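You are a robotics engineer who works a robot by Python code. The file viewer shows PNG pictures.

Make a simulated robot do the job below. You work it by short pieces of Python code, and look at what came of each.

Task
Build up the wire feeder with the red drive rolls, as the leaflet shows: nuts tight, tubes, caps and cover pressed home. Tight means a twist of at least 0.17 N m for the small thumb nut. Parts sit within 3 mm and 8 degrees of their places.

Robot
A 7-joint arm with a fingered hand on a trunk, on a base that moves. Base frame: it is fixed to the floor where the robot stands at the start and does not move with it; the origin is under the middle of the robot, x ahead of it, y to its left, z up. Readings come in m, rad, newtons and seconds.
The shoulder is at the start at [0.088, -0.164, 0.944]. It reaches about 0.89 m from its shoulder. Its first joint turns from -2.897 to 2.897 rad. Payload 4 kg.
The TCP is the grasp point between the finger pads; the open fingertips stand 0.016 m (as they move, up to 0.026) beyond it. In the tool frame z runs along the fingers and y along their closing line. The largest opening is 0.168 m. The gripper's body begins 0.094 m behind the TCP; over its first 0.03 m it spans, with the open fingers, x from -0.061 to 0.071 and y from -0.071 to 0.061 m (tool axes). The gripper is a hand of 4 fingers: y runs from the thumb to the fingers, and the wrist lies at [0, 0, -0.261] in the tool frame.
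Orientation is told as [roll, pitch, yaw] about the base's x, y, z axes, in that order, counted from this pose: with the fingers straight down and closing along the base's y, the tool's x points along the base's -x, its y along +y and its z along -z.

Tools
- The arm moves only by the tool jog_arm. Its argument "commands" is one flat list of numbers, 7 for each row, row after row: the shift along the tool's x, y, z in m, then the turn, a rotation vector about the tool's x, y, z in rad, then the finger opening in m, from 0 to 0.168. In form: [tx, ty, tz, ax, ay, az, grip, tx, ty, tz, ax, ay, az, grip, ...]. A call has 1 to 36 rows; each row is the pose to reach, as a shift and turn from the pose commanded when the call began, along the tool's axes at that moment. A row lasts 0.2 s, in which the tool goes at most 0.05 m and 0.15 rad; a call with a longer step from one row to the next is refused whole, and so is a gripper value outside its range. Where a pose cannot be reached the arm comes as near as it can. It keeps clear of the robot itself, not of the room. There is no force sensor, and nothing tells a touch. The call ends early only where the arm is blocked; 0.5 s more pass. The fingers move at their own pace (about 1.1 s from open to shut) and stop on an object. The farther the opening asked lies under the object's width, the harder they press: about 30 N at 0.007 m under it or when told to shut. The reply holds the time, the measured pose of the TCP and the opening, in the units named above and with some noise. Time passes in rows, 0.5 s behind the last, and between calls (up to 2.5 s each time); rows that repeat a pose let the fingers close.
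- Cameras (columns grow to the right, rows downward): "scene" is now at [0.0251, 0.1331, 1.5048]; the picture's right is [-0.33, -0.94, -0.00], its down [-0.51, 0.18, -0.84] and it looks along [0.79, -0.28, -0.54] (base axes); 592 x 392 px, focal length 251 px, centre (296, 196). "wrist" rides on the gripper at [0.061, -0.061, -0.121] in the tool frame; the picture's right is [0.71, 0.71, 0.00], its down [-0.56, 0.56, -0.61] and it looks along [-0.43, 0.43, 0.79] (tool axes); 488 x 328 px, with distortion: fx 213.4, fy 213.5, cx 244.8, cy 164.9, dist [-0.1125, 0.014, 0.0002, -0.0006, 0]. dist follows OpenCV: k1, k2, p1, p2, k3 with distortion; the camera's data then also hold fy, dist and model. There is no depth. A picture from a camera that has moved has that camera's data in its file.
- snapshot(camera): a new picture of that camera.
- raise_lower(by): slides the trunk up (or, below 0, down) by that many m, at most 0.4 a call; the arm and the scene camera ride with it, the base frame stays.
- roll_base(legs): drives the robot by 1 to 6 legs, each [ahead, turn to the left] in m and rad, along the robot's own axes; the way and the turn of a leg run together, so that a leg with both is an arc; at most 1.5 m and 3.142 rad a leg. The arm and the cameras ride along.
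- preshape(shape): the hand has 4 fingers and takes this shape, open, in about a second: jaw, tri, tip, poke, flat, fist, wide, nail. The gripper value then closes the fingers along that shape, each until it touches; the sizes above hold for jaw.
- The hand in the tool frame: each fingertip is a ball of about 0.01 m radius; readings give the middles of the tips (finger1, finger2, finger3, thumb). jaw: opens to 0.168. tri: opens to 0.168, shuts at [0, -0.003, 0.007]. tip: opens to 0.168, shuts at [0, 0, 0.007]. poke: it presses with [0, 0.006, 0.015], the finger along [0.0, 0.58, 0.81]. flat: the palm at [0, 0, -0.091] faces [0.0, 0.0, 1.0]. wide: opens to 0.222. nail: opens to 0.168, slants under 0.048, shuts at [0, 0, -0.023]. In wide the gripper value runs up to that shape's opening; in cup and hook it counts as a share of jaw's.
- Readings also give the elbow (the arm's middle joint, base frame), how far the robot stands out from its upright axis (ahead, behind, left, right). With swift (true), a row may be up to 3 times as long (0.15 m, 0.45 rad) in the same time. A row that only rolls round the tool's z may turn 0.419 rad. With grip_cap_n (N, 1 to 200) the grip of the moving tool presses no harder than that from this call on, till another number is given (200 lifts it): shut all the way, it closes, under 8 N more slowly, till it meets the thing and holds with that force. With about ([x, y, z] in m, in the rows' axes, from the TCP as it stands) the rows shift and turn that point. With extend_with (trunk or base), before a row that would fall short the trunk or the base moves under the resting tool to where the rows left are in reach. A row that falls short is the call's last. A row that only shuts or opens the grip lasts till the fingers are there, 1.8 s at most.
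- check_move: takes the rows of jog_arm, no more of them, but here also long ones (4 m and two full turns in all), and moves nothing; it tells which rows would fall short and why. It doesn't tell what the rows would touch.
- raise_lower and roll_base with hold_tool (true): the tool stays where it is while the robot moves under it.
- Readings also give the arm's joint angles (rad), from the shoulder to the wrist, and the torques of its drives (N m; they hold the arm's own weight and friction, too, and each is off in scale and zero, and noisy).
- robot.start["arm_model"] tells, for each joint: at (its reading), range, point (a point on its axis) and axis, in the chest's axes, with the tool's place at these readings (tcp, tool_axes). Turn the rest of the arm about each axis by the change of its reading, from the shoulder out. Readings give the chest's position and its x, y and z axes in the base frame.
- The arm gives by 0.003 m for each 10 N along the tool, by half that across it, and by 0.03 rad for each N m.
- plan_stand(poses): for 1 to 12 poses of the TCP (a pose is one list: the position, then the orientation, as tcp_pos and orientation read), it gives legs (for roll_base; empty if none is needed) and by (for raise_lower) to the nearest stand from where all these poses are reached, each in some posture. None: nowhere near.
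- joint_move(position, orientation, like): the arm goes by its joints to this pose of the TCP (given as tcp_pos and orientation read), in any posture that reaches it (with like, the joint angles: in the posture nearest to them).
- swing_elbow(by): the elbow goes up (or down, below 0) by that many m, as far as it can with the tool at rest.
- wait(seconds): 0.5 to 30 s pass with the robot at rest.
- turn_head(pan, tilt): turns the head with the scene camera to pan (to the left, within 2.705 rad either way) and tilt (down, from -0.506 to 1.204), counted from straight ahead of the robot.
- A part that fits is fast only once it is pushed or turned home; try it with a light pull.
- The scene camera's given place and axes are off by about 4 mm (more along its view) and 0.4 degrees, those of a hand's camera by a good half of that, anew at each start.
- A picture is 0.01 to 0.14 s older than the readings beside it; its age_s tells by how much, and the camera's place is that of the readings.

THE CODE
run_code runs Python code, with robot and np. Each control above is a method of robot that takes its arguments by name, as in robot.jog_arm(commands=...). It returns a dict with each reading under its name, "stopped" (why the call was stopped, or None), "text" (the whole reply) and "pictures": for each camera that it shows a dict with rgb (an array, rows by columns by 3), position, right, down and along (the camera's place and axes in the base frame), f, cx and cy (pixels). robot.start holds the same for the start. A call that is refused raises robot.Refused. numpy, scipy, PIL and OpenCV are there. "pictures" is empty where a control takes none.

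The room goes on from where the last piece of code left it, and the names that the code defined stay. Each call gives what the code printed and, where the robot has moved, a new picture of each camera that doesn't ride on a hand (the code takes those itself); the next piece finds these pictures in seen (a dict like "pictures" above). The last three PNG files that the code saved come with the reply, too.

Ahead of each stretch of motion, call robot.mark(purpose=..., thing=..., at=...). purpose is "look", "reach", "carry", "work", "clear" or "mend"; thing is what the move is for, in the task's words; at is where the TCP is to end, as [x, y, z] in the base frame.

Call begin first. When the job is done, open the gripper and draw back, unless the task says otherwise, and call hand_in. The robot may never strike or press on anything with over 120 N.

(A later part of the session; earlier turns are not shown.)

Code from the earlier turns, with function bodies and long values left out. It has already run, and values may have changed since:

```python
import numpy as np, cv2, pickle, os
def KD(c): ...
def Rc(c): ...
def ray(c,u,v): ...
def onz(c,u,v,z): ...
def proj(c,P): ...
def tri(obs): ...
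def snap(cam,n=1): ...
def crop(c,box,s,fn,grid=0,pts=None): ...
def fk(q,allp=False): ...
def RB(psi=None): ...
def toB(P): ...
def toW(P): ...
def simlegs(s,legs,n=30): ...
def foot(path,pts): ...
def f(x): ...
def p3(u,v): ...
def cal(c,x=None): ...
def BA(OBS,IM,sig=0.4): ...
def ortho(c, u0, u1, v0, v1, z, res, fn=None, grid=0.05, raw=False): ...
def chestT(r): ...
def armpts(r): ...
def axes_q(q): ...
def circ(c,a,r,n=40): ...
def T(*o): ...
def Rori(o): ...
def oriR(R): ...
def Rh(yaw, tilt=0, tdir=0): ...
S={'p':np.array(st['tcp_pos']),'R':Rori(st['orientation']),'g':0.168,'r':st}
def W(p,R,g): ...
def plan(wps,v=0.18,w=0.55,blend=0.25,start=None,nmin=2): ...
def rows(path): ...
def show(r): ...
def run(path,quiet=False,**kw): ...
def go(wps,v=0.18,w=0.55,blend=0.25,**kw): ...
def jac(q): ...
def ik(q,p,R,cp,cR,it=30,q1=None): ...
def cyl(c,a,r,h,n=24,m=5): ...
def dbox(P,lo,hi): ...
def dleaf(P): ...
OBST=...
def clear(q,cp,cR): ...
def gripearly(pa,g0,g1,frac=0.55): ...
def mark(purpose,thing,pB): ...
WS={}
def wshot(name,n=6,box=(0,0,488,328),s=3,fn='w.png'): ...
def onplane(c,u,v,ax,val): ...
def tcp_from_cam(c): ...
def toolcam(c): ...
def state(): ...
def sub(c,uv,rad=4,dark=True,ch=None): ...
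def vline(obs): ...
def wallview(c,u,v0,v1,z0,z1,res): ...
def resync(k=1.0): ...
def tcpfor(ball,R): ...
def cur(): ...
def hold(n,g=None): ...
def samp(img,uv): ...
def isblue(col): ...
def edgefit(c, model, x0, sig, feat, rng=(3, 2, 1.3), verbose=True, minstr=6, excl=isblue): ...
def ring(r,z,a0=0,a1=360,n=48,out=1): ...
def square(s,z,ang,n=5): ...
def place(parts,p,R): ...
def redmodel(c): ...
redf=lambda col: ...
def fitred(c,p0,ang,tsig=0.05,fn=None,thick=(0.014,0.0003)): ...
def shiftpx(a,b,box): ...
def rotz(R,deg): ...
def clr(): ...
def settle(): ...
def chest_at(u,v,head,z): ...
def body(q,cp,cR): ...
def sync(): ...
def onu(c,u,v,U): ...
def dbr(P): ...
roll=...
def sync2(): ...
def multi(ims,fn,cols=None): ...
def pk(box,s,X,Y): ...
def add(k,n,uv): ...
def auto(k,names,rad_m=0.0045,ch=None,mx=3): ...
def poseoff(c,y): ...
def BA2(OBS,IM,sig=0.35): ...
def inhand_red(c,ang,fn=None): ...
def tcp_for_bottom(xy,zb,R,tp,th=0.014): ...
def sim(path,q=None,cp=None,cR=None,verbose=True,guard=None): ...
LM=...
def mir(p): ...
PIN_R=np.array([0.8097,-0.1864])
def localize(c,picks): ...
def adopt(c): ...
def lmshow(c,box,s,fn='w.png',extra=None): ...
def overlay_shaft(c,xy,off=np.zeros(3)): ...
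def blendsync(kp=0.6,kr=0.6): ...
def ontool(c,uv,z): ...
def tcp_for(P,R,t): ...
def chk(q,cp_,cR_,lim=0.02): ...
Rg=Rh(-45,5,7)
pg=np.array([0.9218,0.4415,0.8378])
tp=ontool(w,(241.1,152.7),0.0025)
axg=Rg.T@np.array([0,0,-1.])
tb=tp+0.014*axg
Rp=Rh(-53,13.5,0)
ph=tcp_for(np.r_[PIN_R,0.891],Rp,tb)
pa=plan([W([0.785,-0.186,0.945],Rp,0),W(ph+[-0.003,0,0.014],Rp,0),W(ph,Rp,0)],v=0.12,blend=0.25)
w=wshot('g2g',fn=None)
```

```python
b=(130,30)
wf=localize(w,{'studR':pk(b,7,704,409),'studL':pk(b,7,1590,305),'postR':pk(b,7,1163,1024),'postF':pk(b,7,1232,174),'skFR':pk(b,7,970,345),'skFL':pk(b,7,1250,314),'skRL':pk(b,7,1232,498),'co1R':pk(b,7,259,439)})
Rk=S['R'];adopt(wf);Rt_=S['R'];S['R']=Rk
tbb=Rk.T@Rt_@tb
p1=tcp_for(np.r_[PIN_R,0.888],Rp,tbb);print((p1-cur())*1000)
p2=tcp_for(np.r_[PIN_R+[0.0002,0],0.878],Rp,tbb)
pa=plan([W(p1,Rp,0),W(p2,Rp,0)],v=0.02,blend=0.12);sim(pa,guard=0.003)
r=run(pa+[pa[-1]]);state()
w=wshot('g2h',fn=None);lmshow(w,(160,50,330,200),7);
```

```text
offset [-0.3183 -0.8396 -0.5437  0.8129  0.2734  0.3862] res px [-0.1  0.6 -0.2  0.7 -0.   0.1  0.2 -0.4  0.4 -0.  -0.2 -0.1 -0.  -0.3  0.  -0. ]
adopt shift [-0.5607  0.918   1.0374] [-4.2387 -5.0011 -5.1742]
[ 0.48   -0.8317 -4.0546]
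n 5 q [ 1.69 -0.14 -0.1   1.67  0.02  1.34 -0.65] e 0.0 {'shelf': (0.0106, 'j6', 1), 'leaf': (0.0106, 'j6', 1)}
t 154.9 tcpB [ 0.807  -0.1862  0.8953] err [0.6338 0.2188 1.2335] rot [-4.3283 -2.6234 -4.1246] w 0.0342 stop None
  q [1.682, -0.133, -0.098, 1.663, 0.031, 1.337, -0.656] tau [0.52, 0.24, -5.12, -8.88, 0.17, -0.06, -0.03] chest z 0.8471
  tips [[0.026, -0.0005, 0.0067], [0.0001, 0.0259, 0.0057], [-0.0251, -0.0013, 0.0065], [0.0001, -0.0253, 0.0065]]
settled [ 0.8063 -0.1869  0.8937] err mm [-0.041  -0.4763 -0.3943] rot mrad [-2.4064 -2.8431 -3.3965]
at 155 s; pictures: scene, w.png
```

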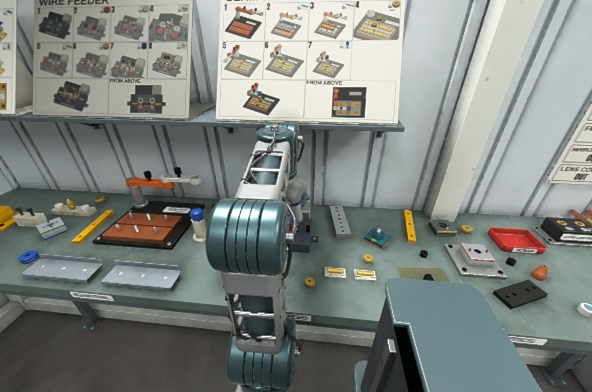

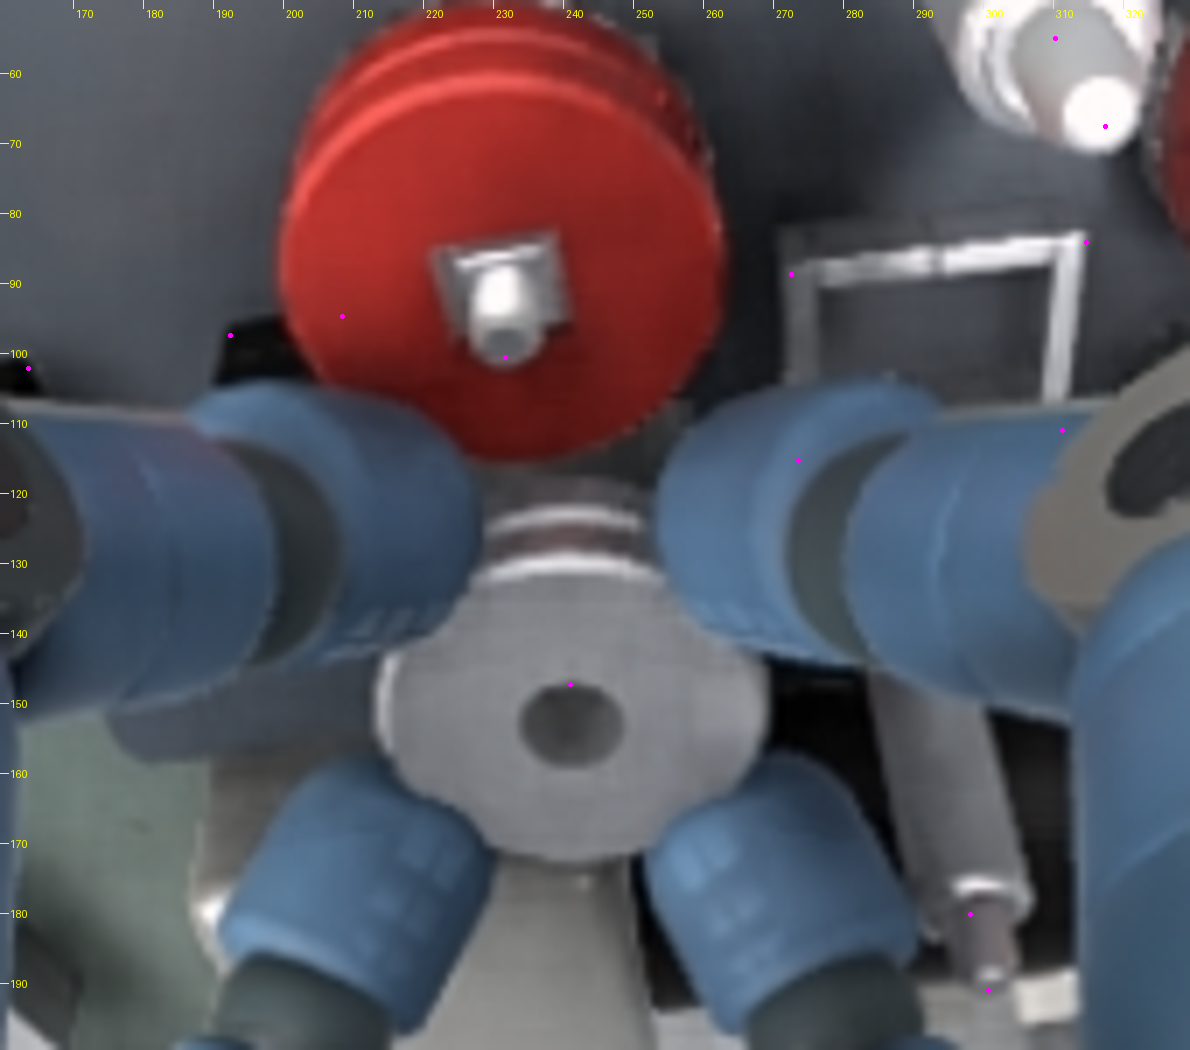

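```python
import inspect
print(cur(), S['g'])
print(OBST)
print({k:np.round(v,4) for k,v in LM.items()})
```

```text
[ 0.8064 -0.1864  0.8941] 0
{'shelf': <function <lambda> at 0x7f5dd519b7e0>, 'leaf': <function dleaf at 0x7f5dd5198900>, 'wall': <function <lambda> at 0x7f5dd5203060>, 'column': <function <lambda> at 0x7f5dd5198e00>, 'bench': <function <lambda> at 0x7f5dd52036a0>, 'torch': <function <lambda> at 0x7f5dd5200fe0>, 'seamarm': <function <lambda> at 0x7f5dd5203ec0>, 'bracket': <function dbr at 0x7f5dd519b740>}
{'labLo': array([ 0.7293, -0.0911,  0.8292]), 'labHi': array([ 0.7296, -0.0911,  0.8486]), 'studL': array([ 0.7694, -0.1062,  0.8839]), 'postF': array([ 0.7407, -0.1464,  0.9107]), 'pinL': array([ 0.81  , -0.1066,  0.8843]), 'pinR': array([ 0.809 , -0.1869,  0.8849]), 'postR': array([ 0.8377, -0.1466,  0.9093]), 'shR': array([ 0.8382, -0.1466,  0.8992]), 'skFR': array([ 0.778 , -0.1604,  0.8638]), 'skFL': array([ 0.778 , -0.1321,  0.8641]), 'screwL': array([ 0.7914, -0.0238,  0.826 ]), 'screwR': array([ 0.7886, -0.2684,  0.8293]), 'ci1': array([ 0.7813, -0.0865,  0.8549]), 'ci2': array([ 0.7808, -0.0747,  0.8561]), 'co1': array([ 0.7799, -0.0529,  0.8577]), 'co2': array([ 0.7803, -0.0404,  0.8571]), 'labLoR': array([ 0.7293, -0.2017,  0.8292]), 'labHiR': array([ 0.7296, -0.2017,  0.8486]), 'studR': array([ 0.7694, -0.1866,  0.8839]), 'ci1R': array([ 0.7813, -0.2063,  0.8549]), 'ci2R': array([ 0.7808, -0.2181,  0.8561]), 'co1R': array([ 0.7799, -0.2399,  0.8577]), 'co2R': array([ 0.7803, -0.2524,  0.8571]), 'skRL': array([ 0.8006, -0.1322,  0.864 ]), 'skRR': array([ 0.8006, -0.1606,  0.864 ]), 'shF': array([ 0.7407, -0.1464,  0.899 ])}
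at 155 s; pictures: none, as the robot has not moved
```

```python
p1=cur()
mark('clear','grey roll',np.array([0.79,-0.178,0.935]))
pa=[W(p1+[0,0,-.001],Rp,.047)]*2+[W(p1,Rp,.047)]
pb=plan([W(p1+[-.005,-.001,.025],Rp,.047),W(np.array([0.79,-0.178,0.935]),Rp,.047)],start=pa[-1],v=0.12)
path=pa+pb
print(len(path))
sim(path)
run(path)
state()
c=wshot('rel4')
cs=snap('scene',6)
crop(cs,(0,0,592,392),2,'s.png')
```

```text
8
n 8 q [ 1.63 -0.09 -0.13  1.56  0.07  1.48 -0.69] e 0.0 {'shelf': (0.0113, 'j6', 3), 'leaf': (0.0107, 'j6', 1)}
t 156.7 tcpB [ 0.7907 -0.1786  0.9347] err [ 0.7067 -0.5576 -0.3   ] rot [-4.3283 -2.6234 -4.1246] w 0.0471 stop None
  q [1.614, -0.073, -0.133, 1.557, 0.094, 1.478, -0.714] tau [-0.27, 0.17, -4.94, -8.85, 0.09, -0.25, -0.05] chest z 0.8471
  tips [[0.0327, -0.0003, 0.0069], [-0.0002, 0.0335, 0.0059], [-0.0327, -0.0003, 0.006], [0.0003, -0.0326, 0.0065]]
settled [ 0.7904 -0.1777  0.9344] err mm [ 0.3955  0.272  -0.5574] rot mrad [-2.7817 -2.5345 -3.4158]
at 157 s; pictures: scene, w.png, s.png
```

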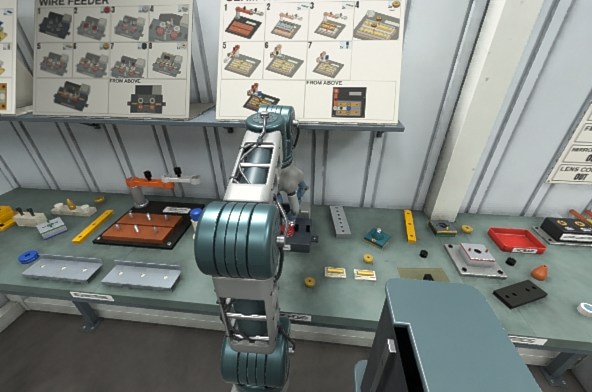

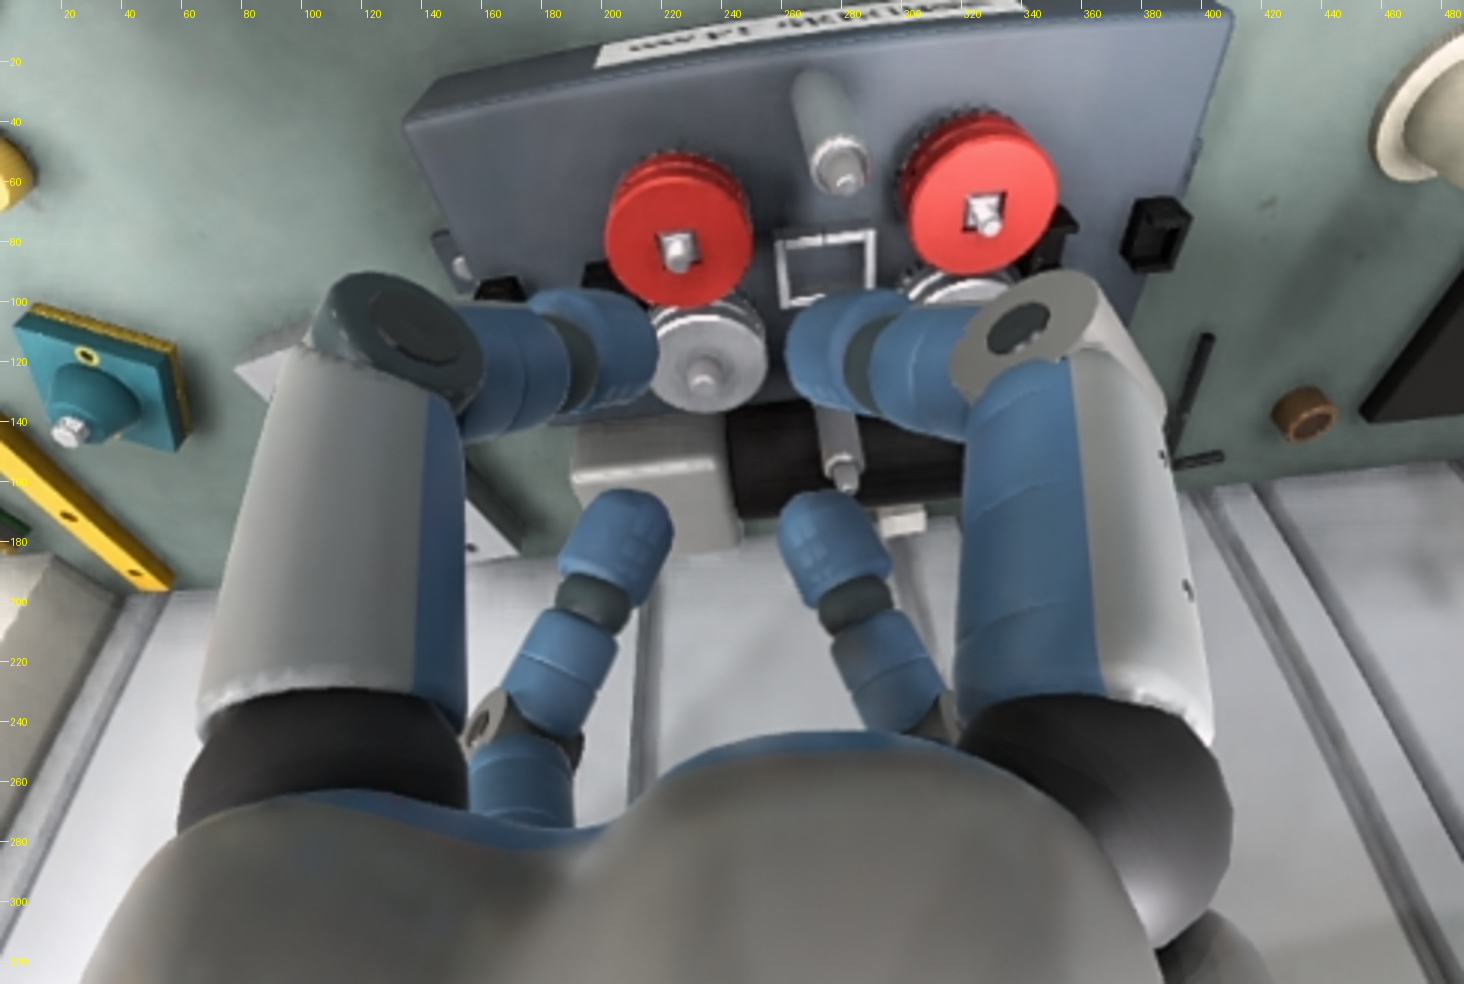

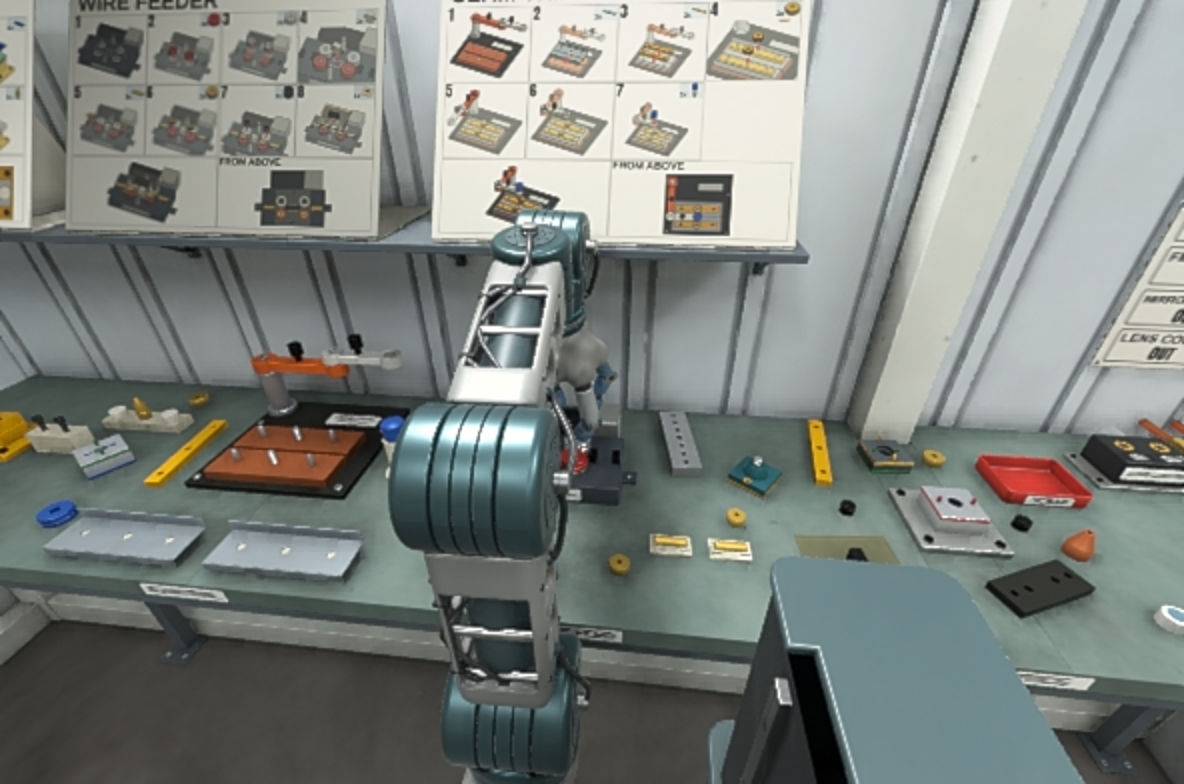

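```python
print(list(WS.keys()))
G0=np.array([0.942,-0.106,0.845])
ims=[]
from PIL import Image
allc=dict(WS)
for i in range(12):
    if 'c%d'%i in globals(): allc['c%d'%i]=globals()['c%d'%i]
for k,c in allc.items():
    try:
        uv=proj(c,G0)
        print(k,np.round(uv,1).ravel(), np.round(toB(np.array(c['position'])),3), c['rgb'].shape)
    except Exception as e: print(k,'ERR',e)
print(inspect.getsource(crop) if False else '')
import dis
print(c.keys())
```

```text
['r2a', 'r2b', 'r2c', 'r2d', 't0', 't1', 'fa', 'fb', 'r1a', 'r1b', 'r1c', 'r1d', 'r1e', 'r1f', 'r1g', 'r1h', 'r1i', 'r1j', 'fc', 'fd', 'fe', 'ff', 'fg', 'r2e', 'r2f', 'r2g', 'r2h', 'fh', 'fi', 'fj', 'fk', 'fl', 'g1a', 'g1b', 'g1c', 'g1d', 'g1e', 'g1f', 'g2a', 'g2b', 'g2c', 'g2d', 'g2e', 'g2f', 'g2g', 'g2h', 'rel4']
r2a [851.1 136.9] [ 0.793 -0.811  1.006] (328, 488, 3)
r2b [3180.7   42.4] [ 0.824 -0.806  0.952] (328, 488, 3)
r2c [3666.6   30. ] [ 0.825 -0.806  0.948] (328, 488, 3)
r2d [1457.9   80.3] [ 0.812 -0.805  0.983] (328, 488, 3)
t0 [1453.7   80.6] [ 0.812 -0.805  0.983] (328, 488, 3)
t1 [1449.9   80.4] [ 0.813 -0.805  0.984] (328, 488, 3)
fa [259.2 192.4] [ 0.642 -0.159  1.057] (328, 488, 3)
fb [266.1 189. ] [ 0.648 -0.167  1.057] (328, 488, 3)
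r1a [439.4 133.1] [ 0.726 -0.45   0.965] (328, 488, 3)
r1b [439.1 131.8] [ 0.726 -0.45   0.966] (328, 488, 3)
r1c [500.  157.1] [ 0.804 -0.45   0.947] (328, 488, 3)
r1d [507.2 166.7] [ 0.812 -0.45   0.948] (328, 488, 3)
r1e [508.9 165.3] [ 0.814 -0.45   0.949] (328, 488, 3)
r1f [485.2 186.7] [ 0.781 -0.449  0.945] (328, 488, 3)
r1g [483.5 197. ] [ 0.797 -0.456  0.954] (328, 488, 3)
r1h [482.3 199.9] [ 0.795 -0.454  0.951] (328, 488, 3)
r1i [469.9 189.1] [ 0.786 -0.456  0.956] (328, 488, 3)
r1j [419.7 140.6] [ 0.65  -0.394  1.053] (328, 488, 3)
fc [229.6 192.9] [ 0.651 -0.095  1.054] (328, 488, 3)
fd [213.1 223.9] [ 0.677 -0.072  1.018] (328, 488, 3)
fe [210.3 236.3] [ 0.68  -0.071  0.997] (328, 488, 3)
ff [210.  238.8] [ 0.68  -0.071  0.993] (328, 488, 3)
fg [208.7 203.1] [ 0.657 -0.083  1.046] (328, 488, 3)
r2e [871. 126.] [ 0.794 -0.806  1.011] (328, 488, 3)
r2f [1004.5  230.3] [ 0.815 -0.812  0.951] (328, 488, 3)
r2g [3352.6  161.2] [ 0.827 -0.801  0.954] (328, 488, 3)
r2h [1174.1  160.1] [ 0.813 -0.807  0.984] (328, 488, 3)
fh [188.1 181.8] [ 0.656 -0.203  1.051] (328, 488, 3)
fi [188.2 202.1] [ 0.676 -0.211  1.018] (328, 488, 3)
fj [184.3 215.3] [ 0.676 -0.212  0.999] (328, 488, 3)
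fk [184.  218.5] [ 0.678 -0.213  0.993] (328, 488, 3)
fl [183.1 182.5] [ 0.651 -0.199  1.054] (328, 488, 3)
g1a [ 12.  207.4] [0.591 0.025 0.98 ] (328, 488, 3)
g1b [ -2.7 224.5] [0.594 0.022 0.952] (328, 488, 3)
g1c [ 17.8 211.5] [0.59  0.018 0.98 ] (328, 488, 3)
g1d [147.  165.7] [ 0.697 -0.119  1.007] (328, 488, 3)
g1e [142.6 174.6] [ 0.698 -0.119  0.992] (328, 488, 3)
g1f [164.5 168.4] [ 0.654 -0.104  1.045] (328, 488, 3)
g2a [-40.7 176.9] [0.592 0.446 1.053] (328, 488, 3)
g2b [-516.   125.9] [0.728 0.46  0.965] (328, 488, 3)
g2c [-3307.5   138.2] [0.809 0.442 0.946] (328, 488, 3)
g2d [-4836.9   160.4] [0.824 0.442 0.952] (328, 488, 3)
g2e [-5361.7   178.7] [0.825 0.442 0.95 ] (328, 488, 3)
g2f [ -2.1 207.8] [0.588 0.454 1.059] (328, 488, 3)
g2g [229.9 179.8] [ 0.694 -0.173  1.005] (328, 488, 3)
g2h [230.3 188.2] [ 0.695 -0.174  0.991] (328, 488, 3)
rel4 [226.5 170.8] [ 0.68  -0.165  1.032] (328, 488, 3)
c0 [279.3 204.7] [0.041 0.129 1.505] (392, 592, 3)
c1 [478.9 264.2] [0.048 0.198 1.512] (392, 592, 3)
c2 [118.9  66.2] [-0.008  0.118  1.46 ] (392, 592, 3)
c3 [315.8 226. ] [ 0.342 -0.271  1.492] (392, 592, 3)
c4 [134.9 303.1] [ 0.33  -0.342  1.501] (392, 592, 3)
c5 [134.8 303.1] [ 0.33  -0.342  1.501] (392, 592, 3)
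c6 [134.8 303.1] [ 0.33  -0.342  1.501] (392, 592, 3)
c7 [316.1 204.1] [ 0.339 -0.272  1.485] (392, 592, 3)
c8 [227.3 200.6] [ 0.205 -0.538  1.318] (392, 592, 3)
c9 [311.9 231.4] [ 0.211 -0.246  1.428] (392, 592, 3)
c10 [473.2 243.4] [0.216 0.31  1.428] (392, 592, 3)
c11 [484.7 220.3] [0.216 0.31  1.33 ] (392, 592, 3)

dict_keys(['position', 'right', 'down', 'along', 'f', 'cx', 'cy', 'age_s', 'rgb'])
at 157 s; pictures: none, as the robot has not moved
```

```python
c=WS['rel4']
print(proj(c,LM['pinR']), proj(c,toW(LM['pinR'])), onz(c,234,126,0.8845))
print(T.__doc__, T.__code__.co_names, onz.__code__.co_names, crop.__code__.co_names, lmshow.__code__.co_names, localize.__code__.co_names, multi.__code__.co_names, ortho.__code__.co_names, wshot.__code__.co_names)
for k,c in allc.items():
    uv=np.ravel(proj(c,toW(G0)))
    h,w=c['rgb'].shape[:2]
    if 0<uv[0]<w and 0<uv[1]<h: print(k,np.round(uv,1), np.round(toB(np.array(c['position'])),3))
```

```text
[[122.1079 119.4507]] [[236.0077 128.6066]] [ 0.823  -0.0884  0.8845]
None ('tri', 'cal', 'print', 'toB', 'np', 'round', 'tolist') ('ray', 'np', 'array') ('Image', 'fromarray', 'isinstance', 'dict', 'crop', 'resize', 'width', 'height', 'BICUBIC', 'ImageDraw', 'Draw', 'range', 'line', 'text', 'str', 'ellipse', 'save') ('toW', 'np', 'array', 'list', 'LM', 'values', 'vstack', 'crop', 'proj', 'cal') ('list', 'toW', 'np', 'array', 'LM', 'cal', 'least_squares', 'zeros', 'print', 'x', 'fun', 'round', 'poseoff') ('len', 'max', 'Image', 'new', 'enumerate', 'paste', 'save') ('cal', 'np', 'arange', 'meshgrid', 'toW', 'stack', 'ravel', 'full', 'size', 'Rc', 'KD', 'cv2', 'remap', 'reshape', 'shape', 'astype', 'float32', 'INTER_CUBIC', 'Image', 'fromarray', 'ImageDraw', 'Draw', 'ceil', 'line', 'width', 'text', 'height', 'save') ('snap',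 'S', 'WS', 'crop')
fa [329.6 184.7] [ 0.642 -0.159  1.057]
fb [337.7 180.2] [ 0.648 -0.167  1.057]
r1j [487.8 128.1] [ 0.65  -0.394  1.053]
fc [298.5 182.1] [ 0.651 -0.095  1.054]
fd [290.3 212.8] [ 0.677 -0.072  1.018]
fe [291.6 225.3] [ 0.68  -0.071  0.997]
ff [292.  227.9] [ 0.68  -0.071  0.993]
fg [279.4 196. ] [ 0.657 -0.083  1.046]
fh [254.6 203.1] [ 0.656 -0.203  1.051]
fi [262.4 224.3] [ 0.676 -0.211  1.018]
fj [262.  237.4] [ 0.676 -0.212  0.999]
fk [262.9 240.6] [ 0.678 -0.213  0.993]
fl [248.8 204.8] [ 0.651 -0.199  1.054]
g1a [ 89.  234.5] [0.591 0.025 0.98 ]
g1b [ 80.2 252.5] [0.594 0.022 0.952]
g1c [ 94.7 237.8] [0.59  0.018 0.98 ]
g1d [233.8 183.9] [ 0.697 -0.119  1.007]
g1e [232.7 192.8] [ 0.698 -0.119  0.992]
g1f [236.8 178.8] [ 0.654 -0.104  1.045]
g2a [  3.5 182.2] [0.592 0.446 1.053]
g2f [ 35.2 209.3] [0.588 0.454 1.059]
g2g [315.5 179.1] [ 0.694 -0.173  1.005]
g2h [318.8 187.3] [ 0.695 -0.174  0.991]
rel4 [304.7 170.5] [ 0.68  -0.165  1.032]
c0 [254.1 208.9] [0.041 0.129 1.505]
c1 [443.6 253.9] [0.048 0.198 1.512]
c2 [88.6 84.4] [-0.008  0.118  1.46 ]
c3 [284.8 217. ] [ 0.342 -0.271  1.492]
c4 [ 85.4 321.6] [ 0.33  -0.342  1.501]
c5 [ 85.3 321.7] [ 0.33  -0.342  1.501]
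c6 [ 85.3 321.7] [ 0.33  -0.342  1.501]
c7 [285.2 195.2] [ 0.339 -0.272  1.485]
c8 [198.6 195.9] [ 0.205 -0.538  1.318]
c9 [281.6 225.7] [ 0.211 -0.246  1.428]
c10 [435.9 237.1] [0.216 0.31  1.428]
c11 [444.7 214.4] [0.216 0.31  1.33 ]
at 157 s; pictures: none, as the robot has not moved
```

```python
from PIL import ImageDraw
def zoomat(c,PB,half=24,s=10,label=''):
    uv=np.ravel(proj(cal(c),toW(np.array(PB))))
    x0,y0=int(uv[0])-half,int(uv[1])-half
    im=Image.fromarray(np.clip(c['rgb'],0,255).astype(np.uint8)).crop((x0,y0,x0+2*half,y0+2*half)).resize((2*half*s,2*half*s),Image.BICUBIC)
    d=ImageDraw.Draw(im); d.text((3,3),f'{label} {x0},{y0}',fill=(255,255,0))
    return im
ims=[zoomat(allc[k],G0,20,9,k) for k in ['fa','fc','fh','fl','g1f','g2f','rel4','c0','c1','c3','c7','c10']]
multi(ims,'m.png',4)
```

```text
at 157 s; pictures: m.png
```

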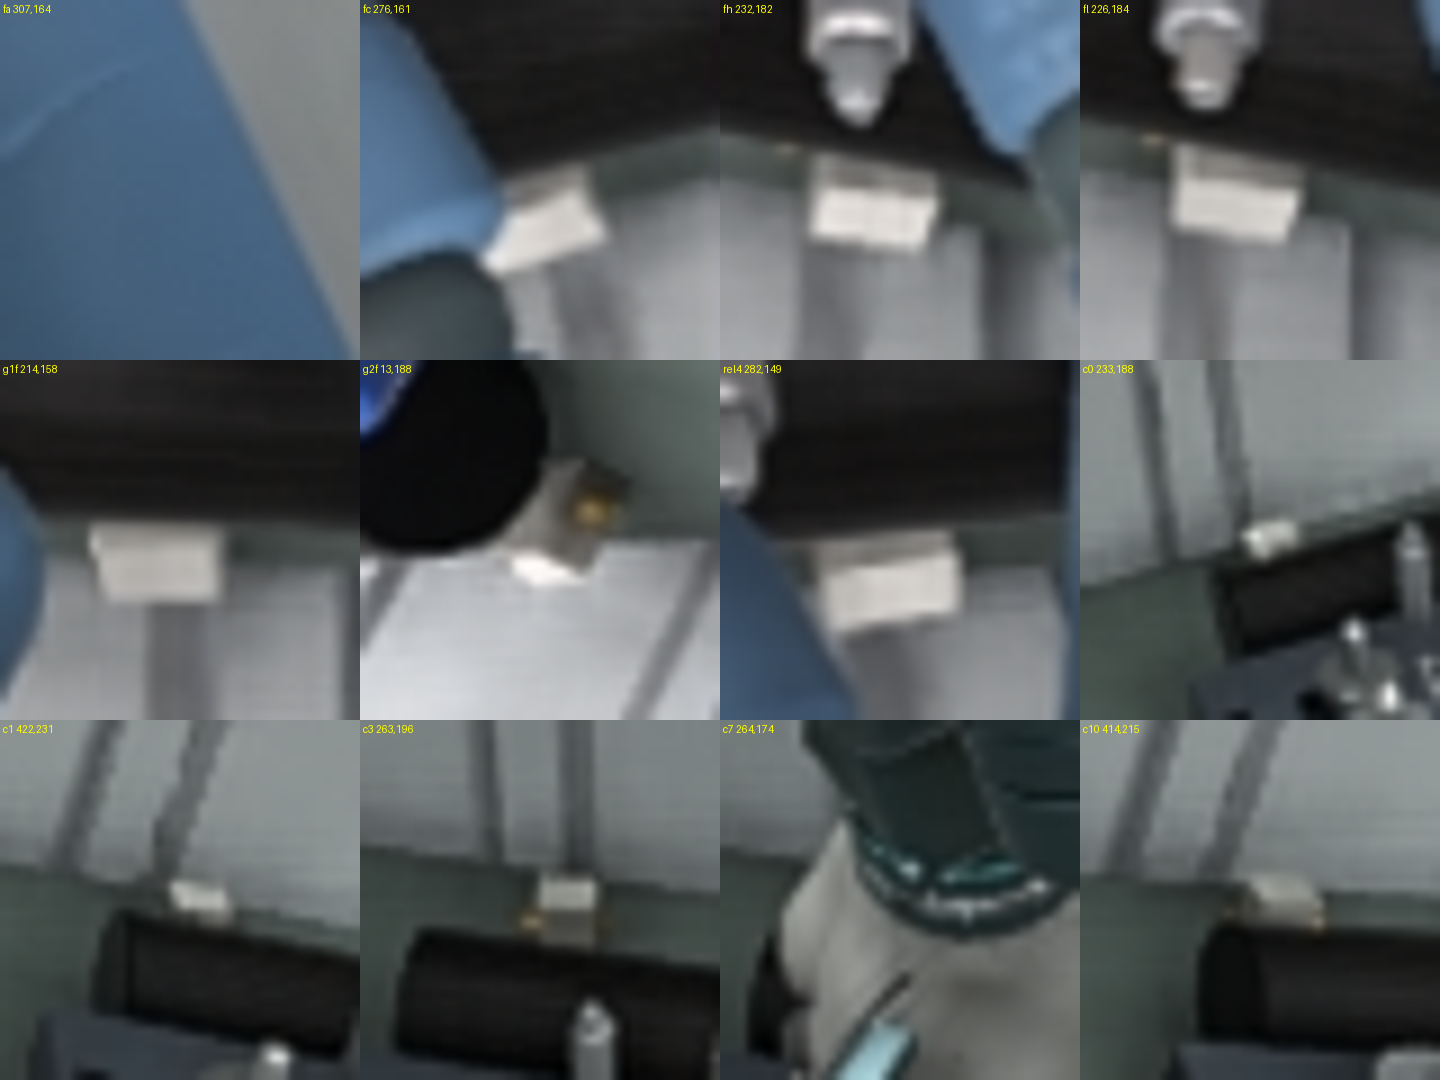

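```python
h=-0.5
A=allc
for nm,obs in {
 'F-':[(A['fh'],243.1+h,202.6+h),(A['rel4'],293.3+h,172.6+h),(A['c3'],289.1+h,216.9+h)],
 'F+':[(A['fh'],256.4+h,204.2+h),(A['rel4'],308.4+h,170.1+h),(A['c3'],283+h,216.9+h)],
 'R-':[(A['fh'],242+h,208.4+h),(A['rel4'],294.8+h,179.6+h),(A['c3'],289.3+h,213.6+h)],
 'R+':[(A['fh'],254.8+h,210+h),(A['rel4'],308.9+h,177+h),(A['c3'],283+h,213.6+h)],
 'noz+':[(A['g2f'],13+232/9+h,188+150/9+h),(A['c3'],263+172/9+h,196+200/9+h),(A['c10'],414+150/9+h,215+194/9+h)],
 'noz-':[(A['fh'],232+70/9+h,182+148/9+h),(A['c3'],263+240/9+h,196+203/9+h),(A['c10'],414+238/9+h,215+202/9+h)],
 'top':[(A['g2f'],13+190/9+h,188+210/9+h),(A['c3'],263+207/9+h,196+172/9+h),(A['fh'],249.1+h,206.3+h),(A['rel4'],301.4+h,174.8+h)],
 }.items():
    print(nm,end=' '); T(*obs)
ims=[zoomat(allc[k],[0.90,-0.13,0.85],50,6,k) for k in ['c3','c1','c10','g2f','c9','c0']]
multi(ims,'m.png',3)
```

```text
F- [ 0.9454 -0.1218  0.8451] [[0.4, -0.3], [-0.8, 0.3], [-0.1, -0.1]]
F+ [ 0.9371 -0.1011  0.8493] [[0.4, -0.2], [-1.0, 0.3], [-0.3, -0.1]]
R- [ 0.9579 -0.1198  0.8491] [[0.5, -0.1], [-0.9, 0.0], [-0.1, -0.1]]
R+ [ 0.9506 -0.099   0.8522] [[0.6, -0.1], [-0.6, 0.1], [0.0, -0.1]]
noz+ [ 0.944  -0.0962  0.8351] [[0.3, 0.7], [-0.1, -0.2], [0.3, 0.7]]
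noz- [ 0.9428 -0.127   0.8394] [[1.4, -0.4], [0.6, 0.1], [-0.0, -0.3]]
top [ 0.9486 -0.11    0.8484] [[0.0, -0.0], [-0.1, -0.1], [0.5, -0.1], [-0.8, 0.3]]
at 157 s; pictures: m.png
```

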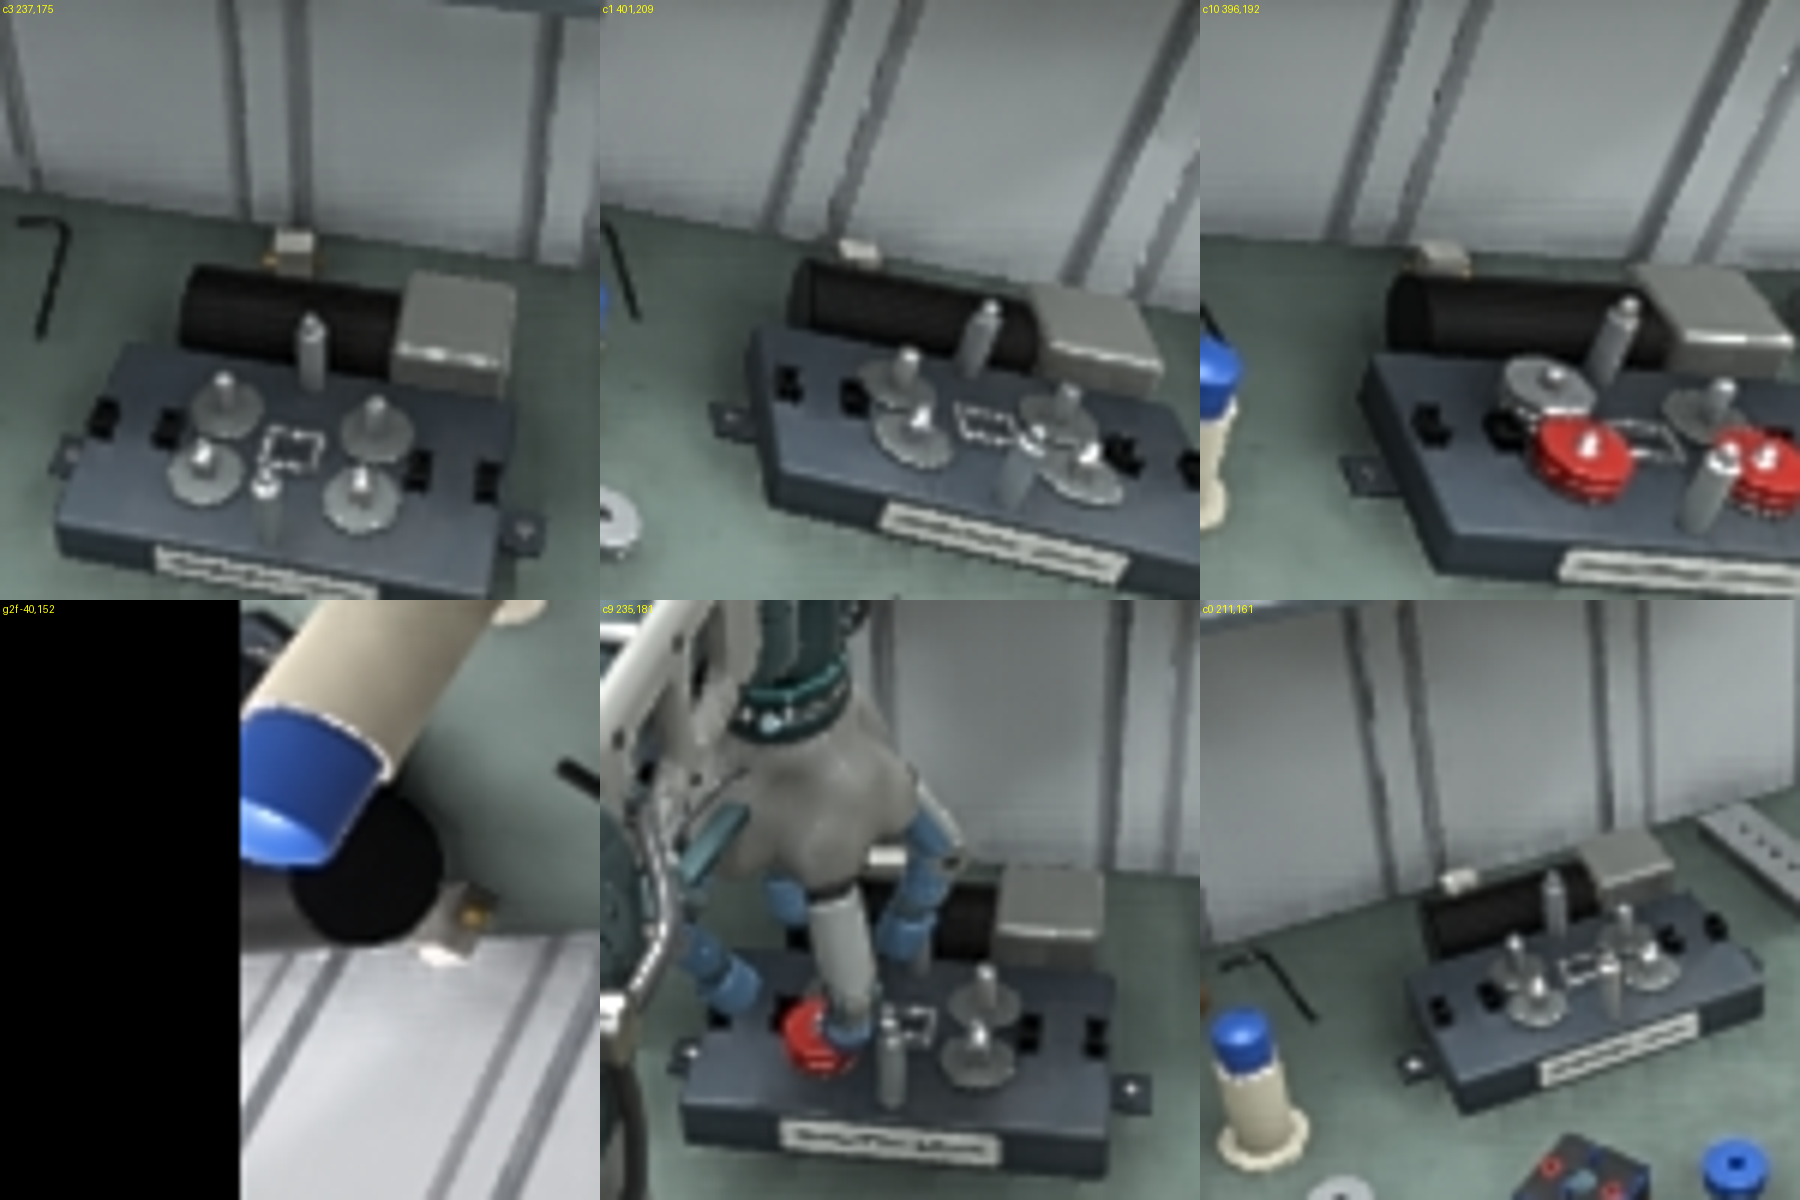

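```python
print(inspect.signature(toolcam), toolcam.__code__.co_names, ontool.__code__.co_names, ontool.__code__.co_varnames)
c=WS['rel4']
tc=toolcam(c); print(type(tc), tc if not isinstance(tc,dict) else {k:v for k,v in tc.items() if k!='rgb'})
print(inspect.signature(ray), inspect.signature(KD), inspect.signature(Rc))
crop(c,(250,70,420,270),6,'a.png',10)
crop(A['g2f'],(0,165,60,230),14,'b.png',5)
crop(A['g2h'],(0,0,488,328),3,'c.png',20)
```

```text
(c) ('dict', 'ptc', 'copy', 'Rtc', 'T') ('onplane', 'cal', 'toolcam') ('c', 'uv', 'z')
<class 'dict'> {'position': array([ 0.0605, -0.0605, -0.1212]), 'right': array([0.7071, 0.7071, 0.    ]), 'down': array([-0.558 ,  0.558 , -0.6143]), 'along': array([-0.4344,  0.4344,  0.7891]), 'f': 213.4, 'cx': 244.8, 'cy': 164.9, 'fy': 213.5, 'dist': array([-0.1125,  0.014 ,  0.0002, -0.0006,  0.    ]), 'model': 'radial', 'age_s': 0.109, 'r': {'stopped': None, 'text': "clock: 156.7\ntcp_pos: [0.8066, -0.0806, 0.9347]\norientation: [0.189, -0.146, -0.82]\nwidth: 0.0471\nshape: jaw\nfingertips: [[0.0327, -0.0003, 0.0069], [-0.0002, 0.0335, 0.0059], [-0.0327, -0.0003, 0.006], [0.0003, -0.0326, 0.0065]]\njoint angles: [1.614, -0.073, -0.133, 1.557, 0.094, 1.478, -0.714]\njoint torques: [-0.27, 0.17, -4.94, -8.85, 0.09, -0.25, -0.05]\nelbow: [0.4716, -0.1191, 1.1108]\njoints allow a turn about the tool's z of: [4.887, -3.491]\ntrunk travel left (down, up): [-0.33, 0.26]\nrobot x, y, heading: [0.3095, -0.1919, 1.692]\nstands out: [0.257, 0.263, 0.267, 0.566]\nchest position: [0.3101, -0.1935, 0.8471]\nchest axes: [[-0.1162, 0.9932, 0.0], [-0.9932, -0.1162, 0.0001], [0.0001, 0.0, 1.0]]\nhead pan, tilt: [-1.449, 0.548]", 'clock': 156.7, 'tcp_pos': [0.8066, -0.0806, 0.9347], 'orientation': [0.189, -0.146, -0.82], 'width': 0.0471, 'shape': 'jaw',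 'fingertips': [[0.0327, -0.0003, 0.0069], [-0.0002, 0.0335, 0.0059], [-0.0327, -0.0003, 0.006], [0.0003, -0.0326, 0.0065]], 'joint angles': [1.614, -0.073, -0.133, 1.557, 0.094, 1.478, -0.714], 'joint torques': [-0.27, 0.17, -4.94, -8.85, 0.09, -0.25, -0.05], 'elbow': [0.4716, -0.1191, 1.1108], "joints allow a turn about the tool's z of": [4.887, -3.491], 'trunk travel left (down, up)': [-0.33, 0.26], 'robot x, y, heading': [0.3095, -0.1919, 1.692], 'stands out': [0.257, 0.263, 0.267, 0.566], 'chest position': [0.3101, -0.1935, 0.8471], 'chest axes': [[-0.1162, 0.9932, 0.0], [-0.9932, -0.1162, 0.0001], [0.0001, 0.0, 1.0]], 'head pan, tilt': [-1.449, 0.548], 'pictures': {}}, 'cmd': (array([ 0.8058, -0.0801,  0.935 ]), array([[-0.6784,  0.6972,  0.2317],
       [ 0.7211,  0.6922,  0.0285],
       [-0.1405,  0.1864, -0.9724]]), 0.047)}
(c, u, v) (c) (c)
at 157 s; pictures: a.png, b.png, c.png
```

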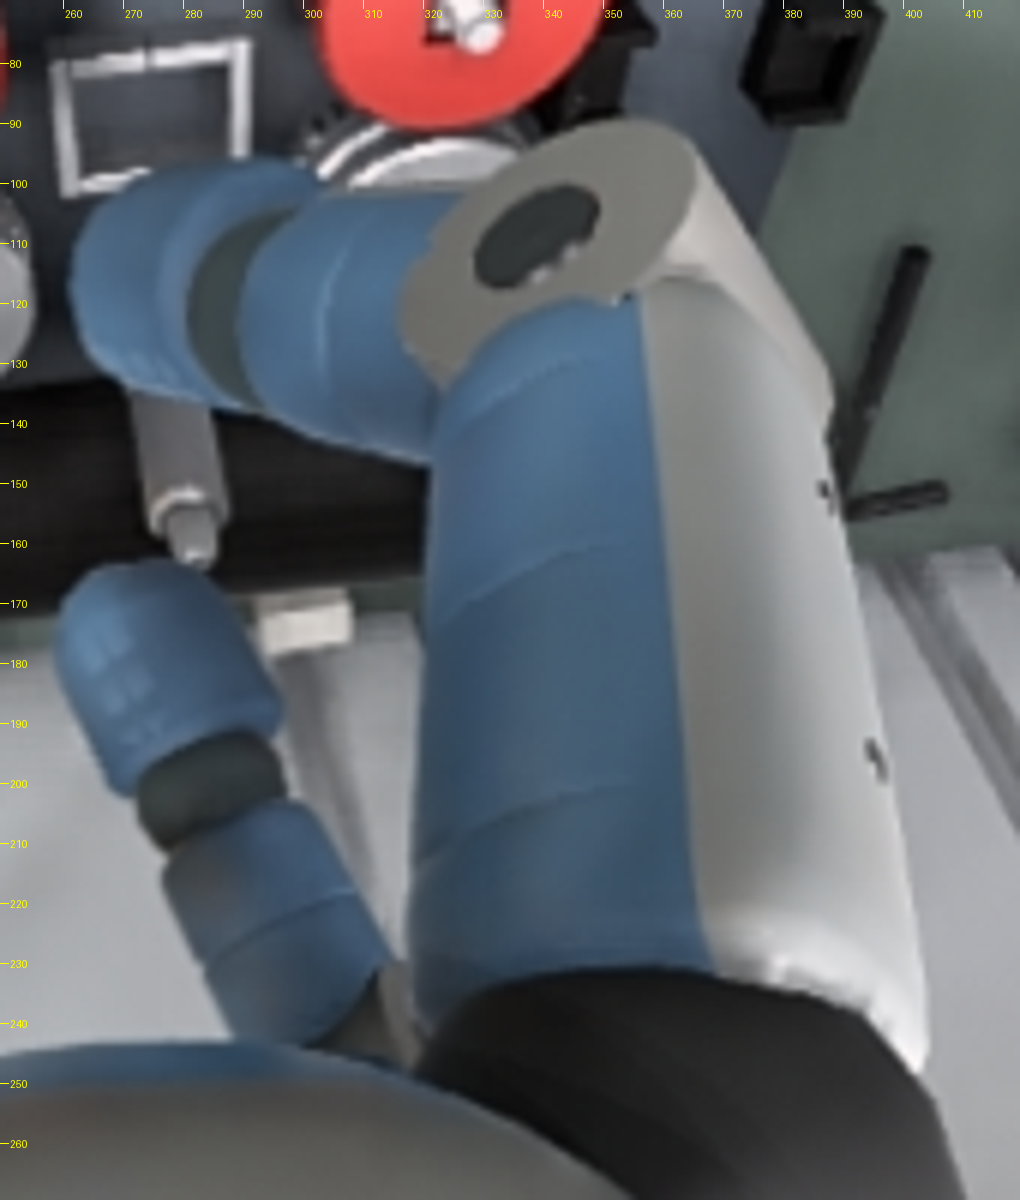

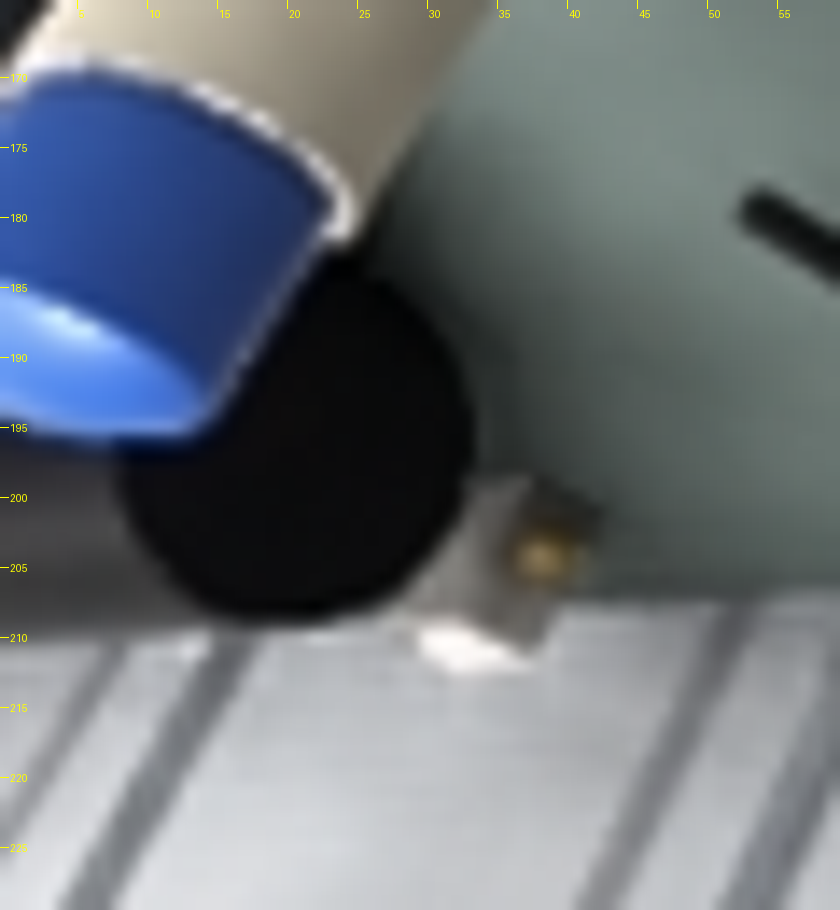

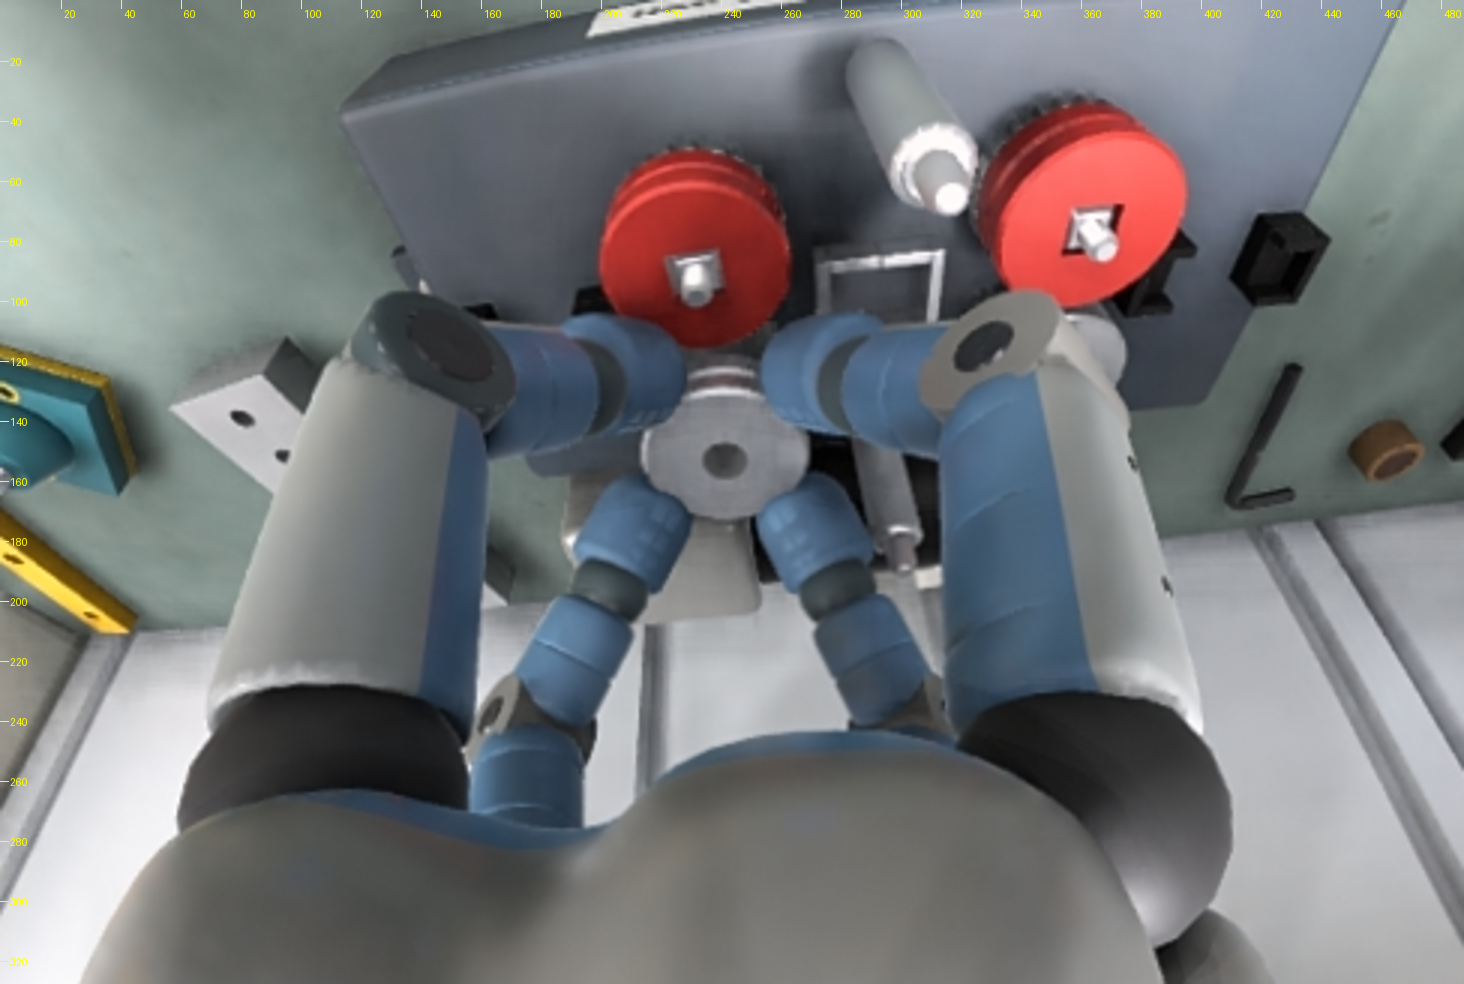

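```python
def tray(c,u,v):
    t=cal(toolcam(c)) if False else toolcam(cal(c))
    return np.array(t['position']), np.ravel(ray(t,u,v))
print(ray(cal(c),100,100))
def tri2(l):
    A_=np.zeros((3,3));b=np.zeros(3)
    for o,d in l:
        d=d/np.linalg.norm(d);M=np.eye(3)-np.outer(d,d);A_+=M;b+=M@o
    return np.linalg.solve(A_,b)
def tr_(c,u,v):
    t=toolcam(c); P=ontool(c,(u,v),0.0); o=np.array(cal(t)['position']); return o,np.ravel(P)-o
M=np.array([-1,1,1])
for k,a,b in [('rel4',(338.5,108.5),(161.5,239.5)),('g2h',(327,114.5),(163,237))]:
    o1,d1=tr_(A[k],*a);o2,d2=tr_(A[k],*b)
    print(k,tri2([(o1,d1),(o2*M,d2*M)]), A[k]['r']['fingertips'])
# motor end circle from g2f on plane v=const
def onv(c,u,v,vv):
    c=cal(c);o=toB(np.array(c['position']));P=toB(np.ravel(onz(c,u,v,0.0)));d=P-o
    return o+d*(vv-o[1])/d[1]
pts=[(7.5,198.5),(10,204.5),(14,208),(20,209),(27,207.5),(31.5,202),(33.5,195.5),(31,188.5),(26,184)]
for vv in (-0.066,-0.072):
    Q=np.array([onv(A['g2f'],x-.5,y-.5,vv) for x,y in pts])
    X=Q[:,[0,2]];sol=np.linalg.lstsq(np.c_[2*X,np.ones(len(X))],(X**2).sum(1),rcond=None)[0]
    print(vv,sol[:2],np.sqrt(sol[2]+sol[0]**2+sol[1]**2))
for x,y in [(37,198.5),(42.7,201),(37.5,211.5),(32,209.3),(38.2,204.3)]:
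    print(onv(A['g2f'],x-.5,y-.5,-0.1))
print([toB(np.ravel(onz(cal(A['c3']),237+x/6-.5,175+y/6-.5,z))) for x,y,z in [(182,315,0.845),(195,266,0.86),(400,290,0.86),(405,275,0.875),(515,285,0.875),(395,345,0.875),(510,358,0.875)]])
print([toB(np.ravel(onz(cal(A['g2f']),x,y,0.82))) for x,y in [(45,207.2),(58,206.6)]],[toB(np.ravel(onz(cal(A['rel4']),x,y,0.82))) for x,y in [(312,171.3),(400,161.5),(250,176)]])
```

```text
[ 0.4484 -0.5529 -0.7023]
rel4 [ 0.0648 -0.0092 -0.043 ] [[0.0327, -0.0003, 0.0069], [-0.0002, 0.0335, 0.0059], [-0.0327, -0.0003, 0.006], [0.0003, -0.0326, 0.0065]]
g2h [ 0.06   -0.0107 -0.0438] [[0.026, -0.0005, 0.0067], [0.0001, 0.0259, 0.0057], [-0.0251, -0.0013, 0.0065], [0.0001, -0.0253, 0.0065]]
-0.066 [0.8769 0.8502] 0.0284447709088975
-0.072 [0.8802 0.8478] 0.028771600889388654
[ 0.9331 -0.1     0.8218]
[ 0.9495 -0.1     0.8196]
[ 0.9503 -0.1     0.8485]
[ 0.9351 -0.1     0.8504]
[ 0.9431 -0.1     0.8325]
[array([ 0.8817, -0.06  ,  0.845 ]), array([ 0.9067, -0.0618,  0.86  ]), array([ 0.911 , -0.1811,  0.86  ]), array([ 0.9092, -0.184 ,  0.875 ]), array([ 0.9134, -0.2453,  0.875 ]), array([ 0.8581, -0.1875,  0.875 ]), array([ 0.861 , -0.2488,  0.875 ])]
[array([ 0.9821, -0.1256,  0.82  ]), array([ 0.9836, -0.0805,  0.82  ])] [array([ 0.9841, -0.0818,  0.82  ]), array([0.9838, 0.0743, 0.82  ]), array([ 0.9787, -0.1881,  0.82  ])]
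at 157 s; pictures: none, as the robot has not moved
```

```python
crop(A['g2f'],(0,180,160,290),9,'a.png',10)
crop(A['fl'],(200,170,330,250),11,'b.png',10)
crop(A['rel4'],(380,130,488,230),11,'c.png',10)
```

```text
at 157 s; pictures: a.png, b.png, c.png
```

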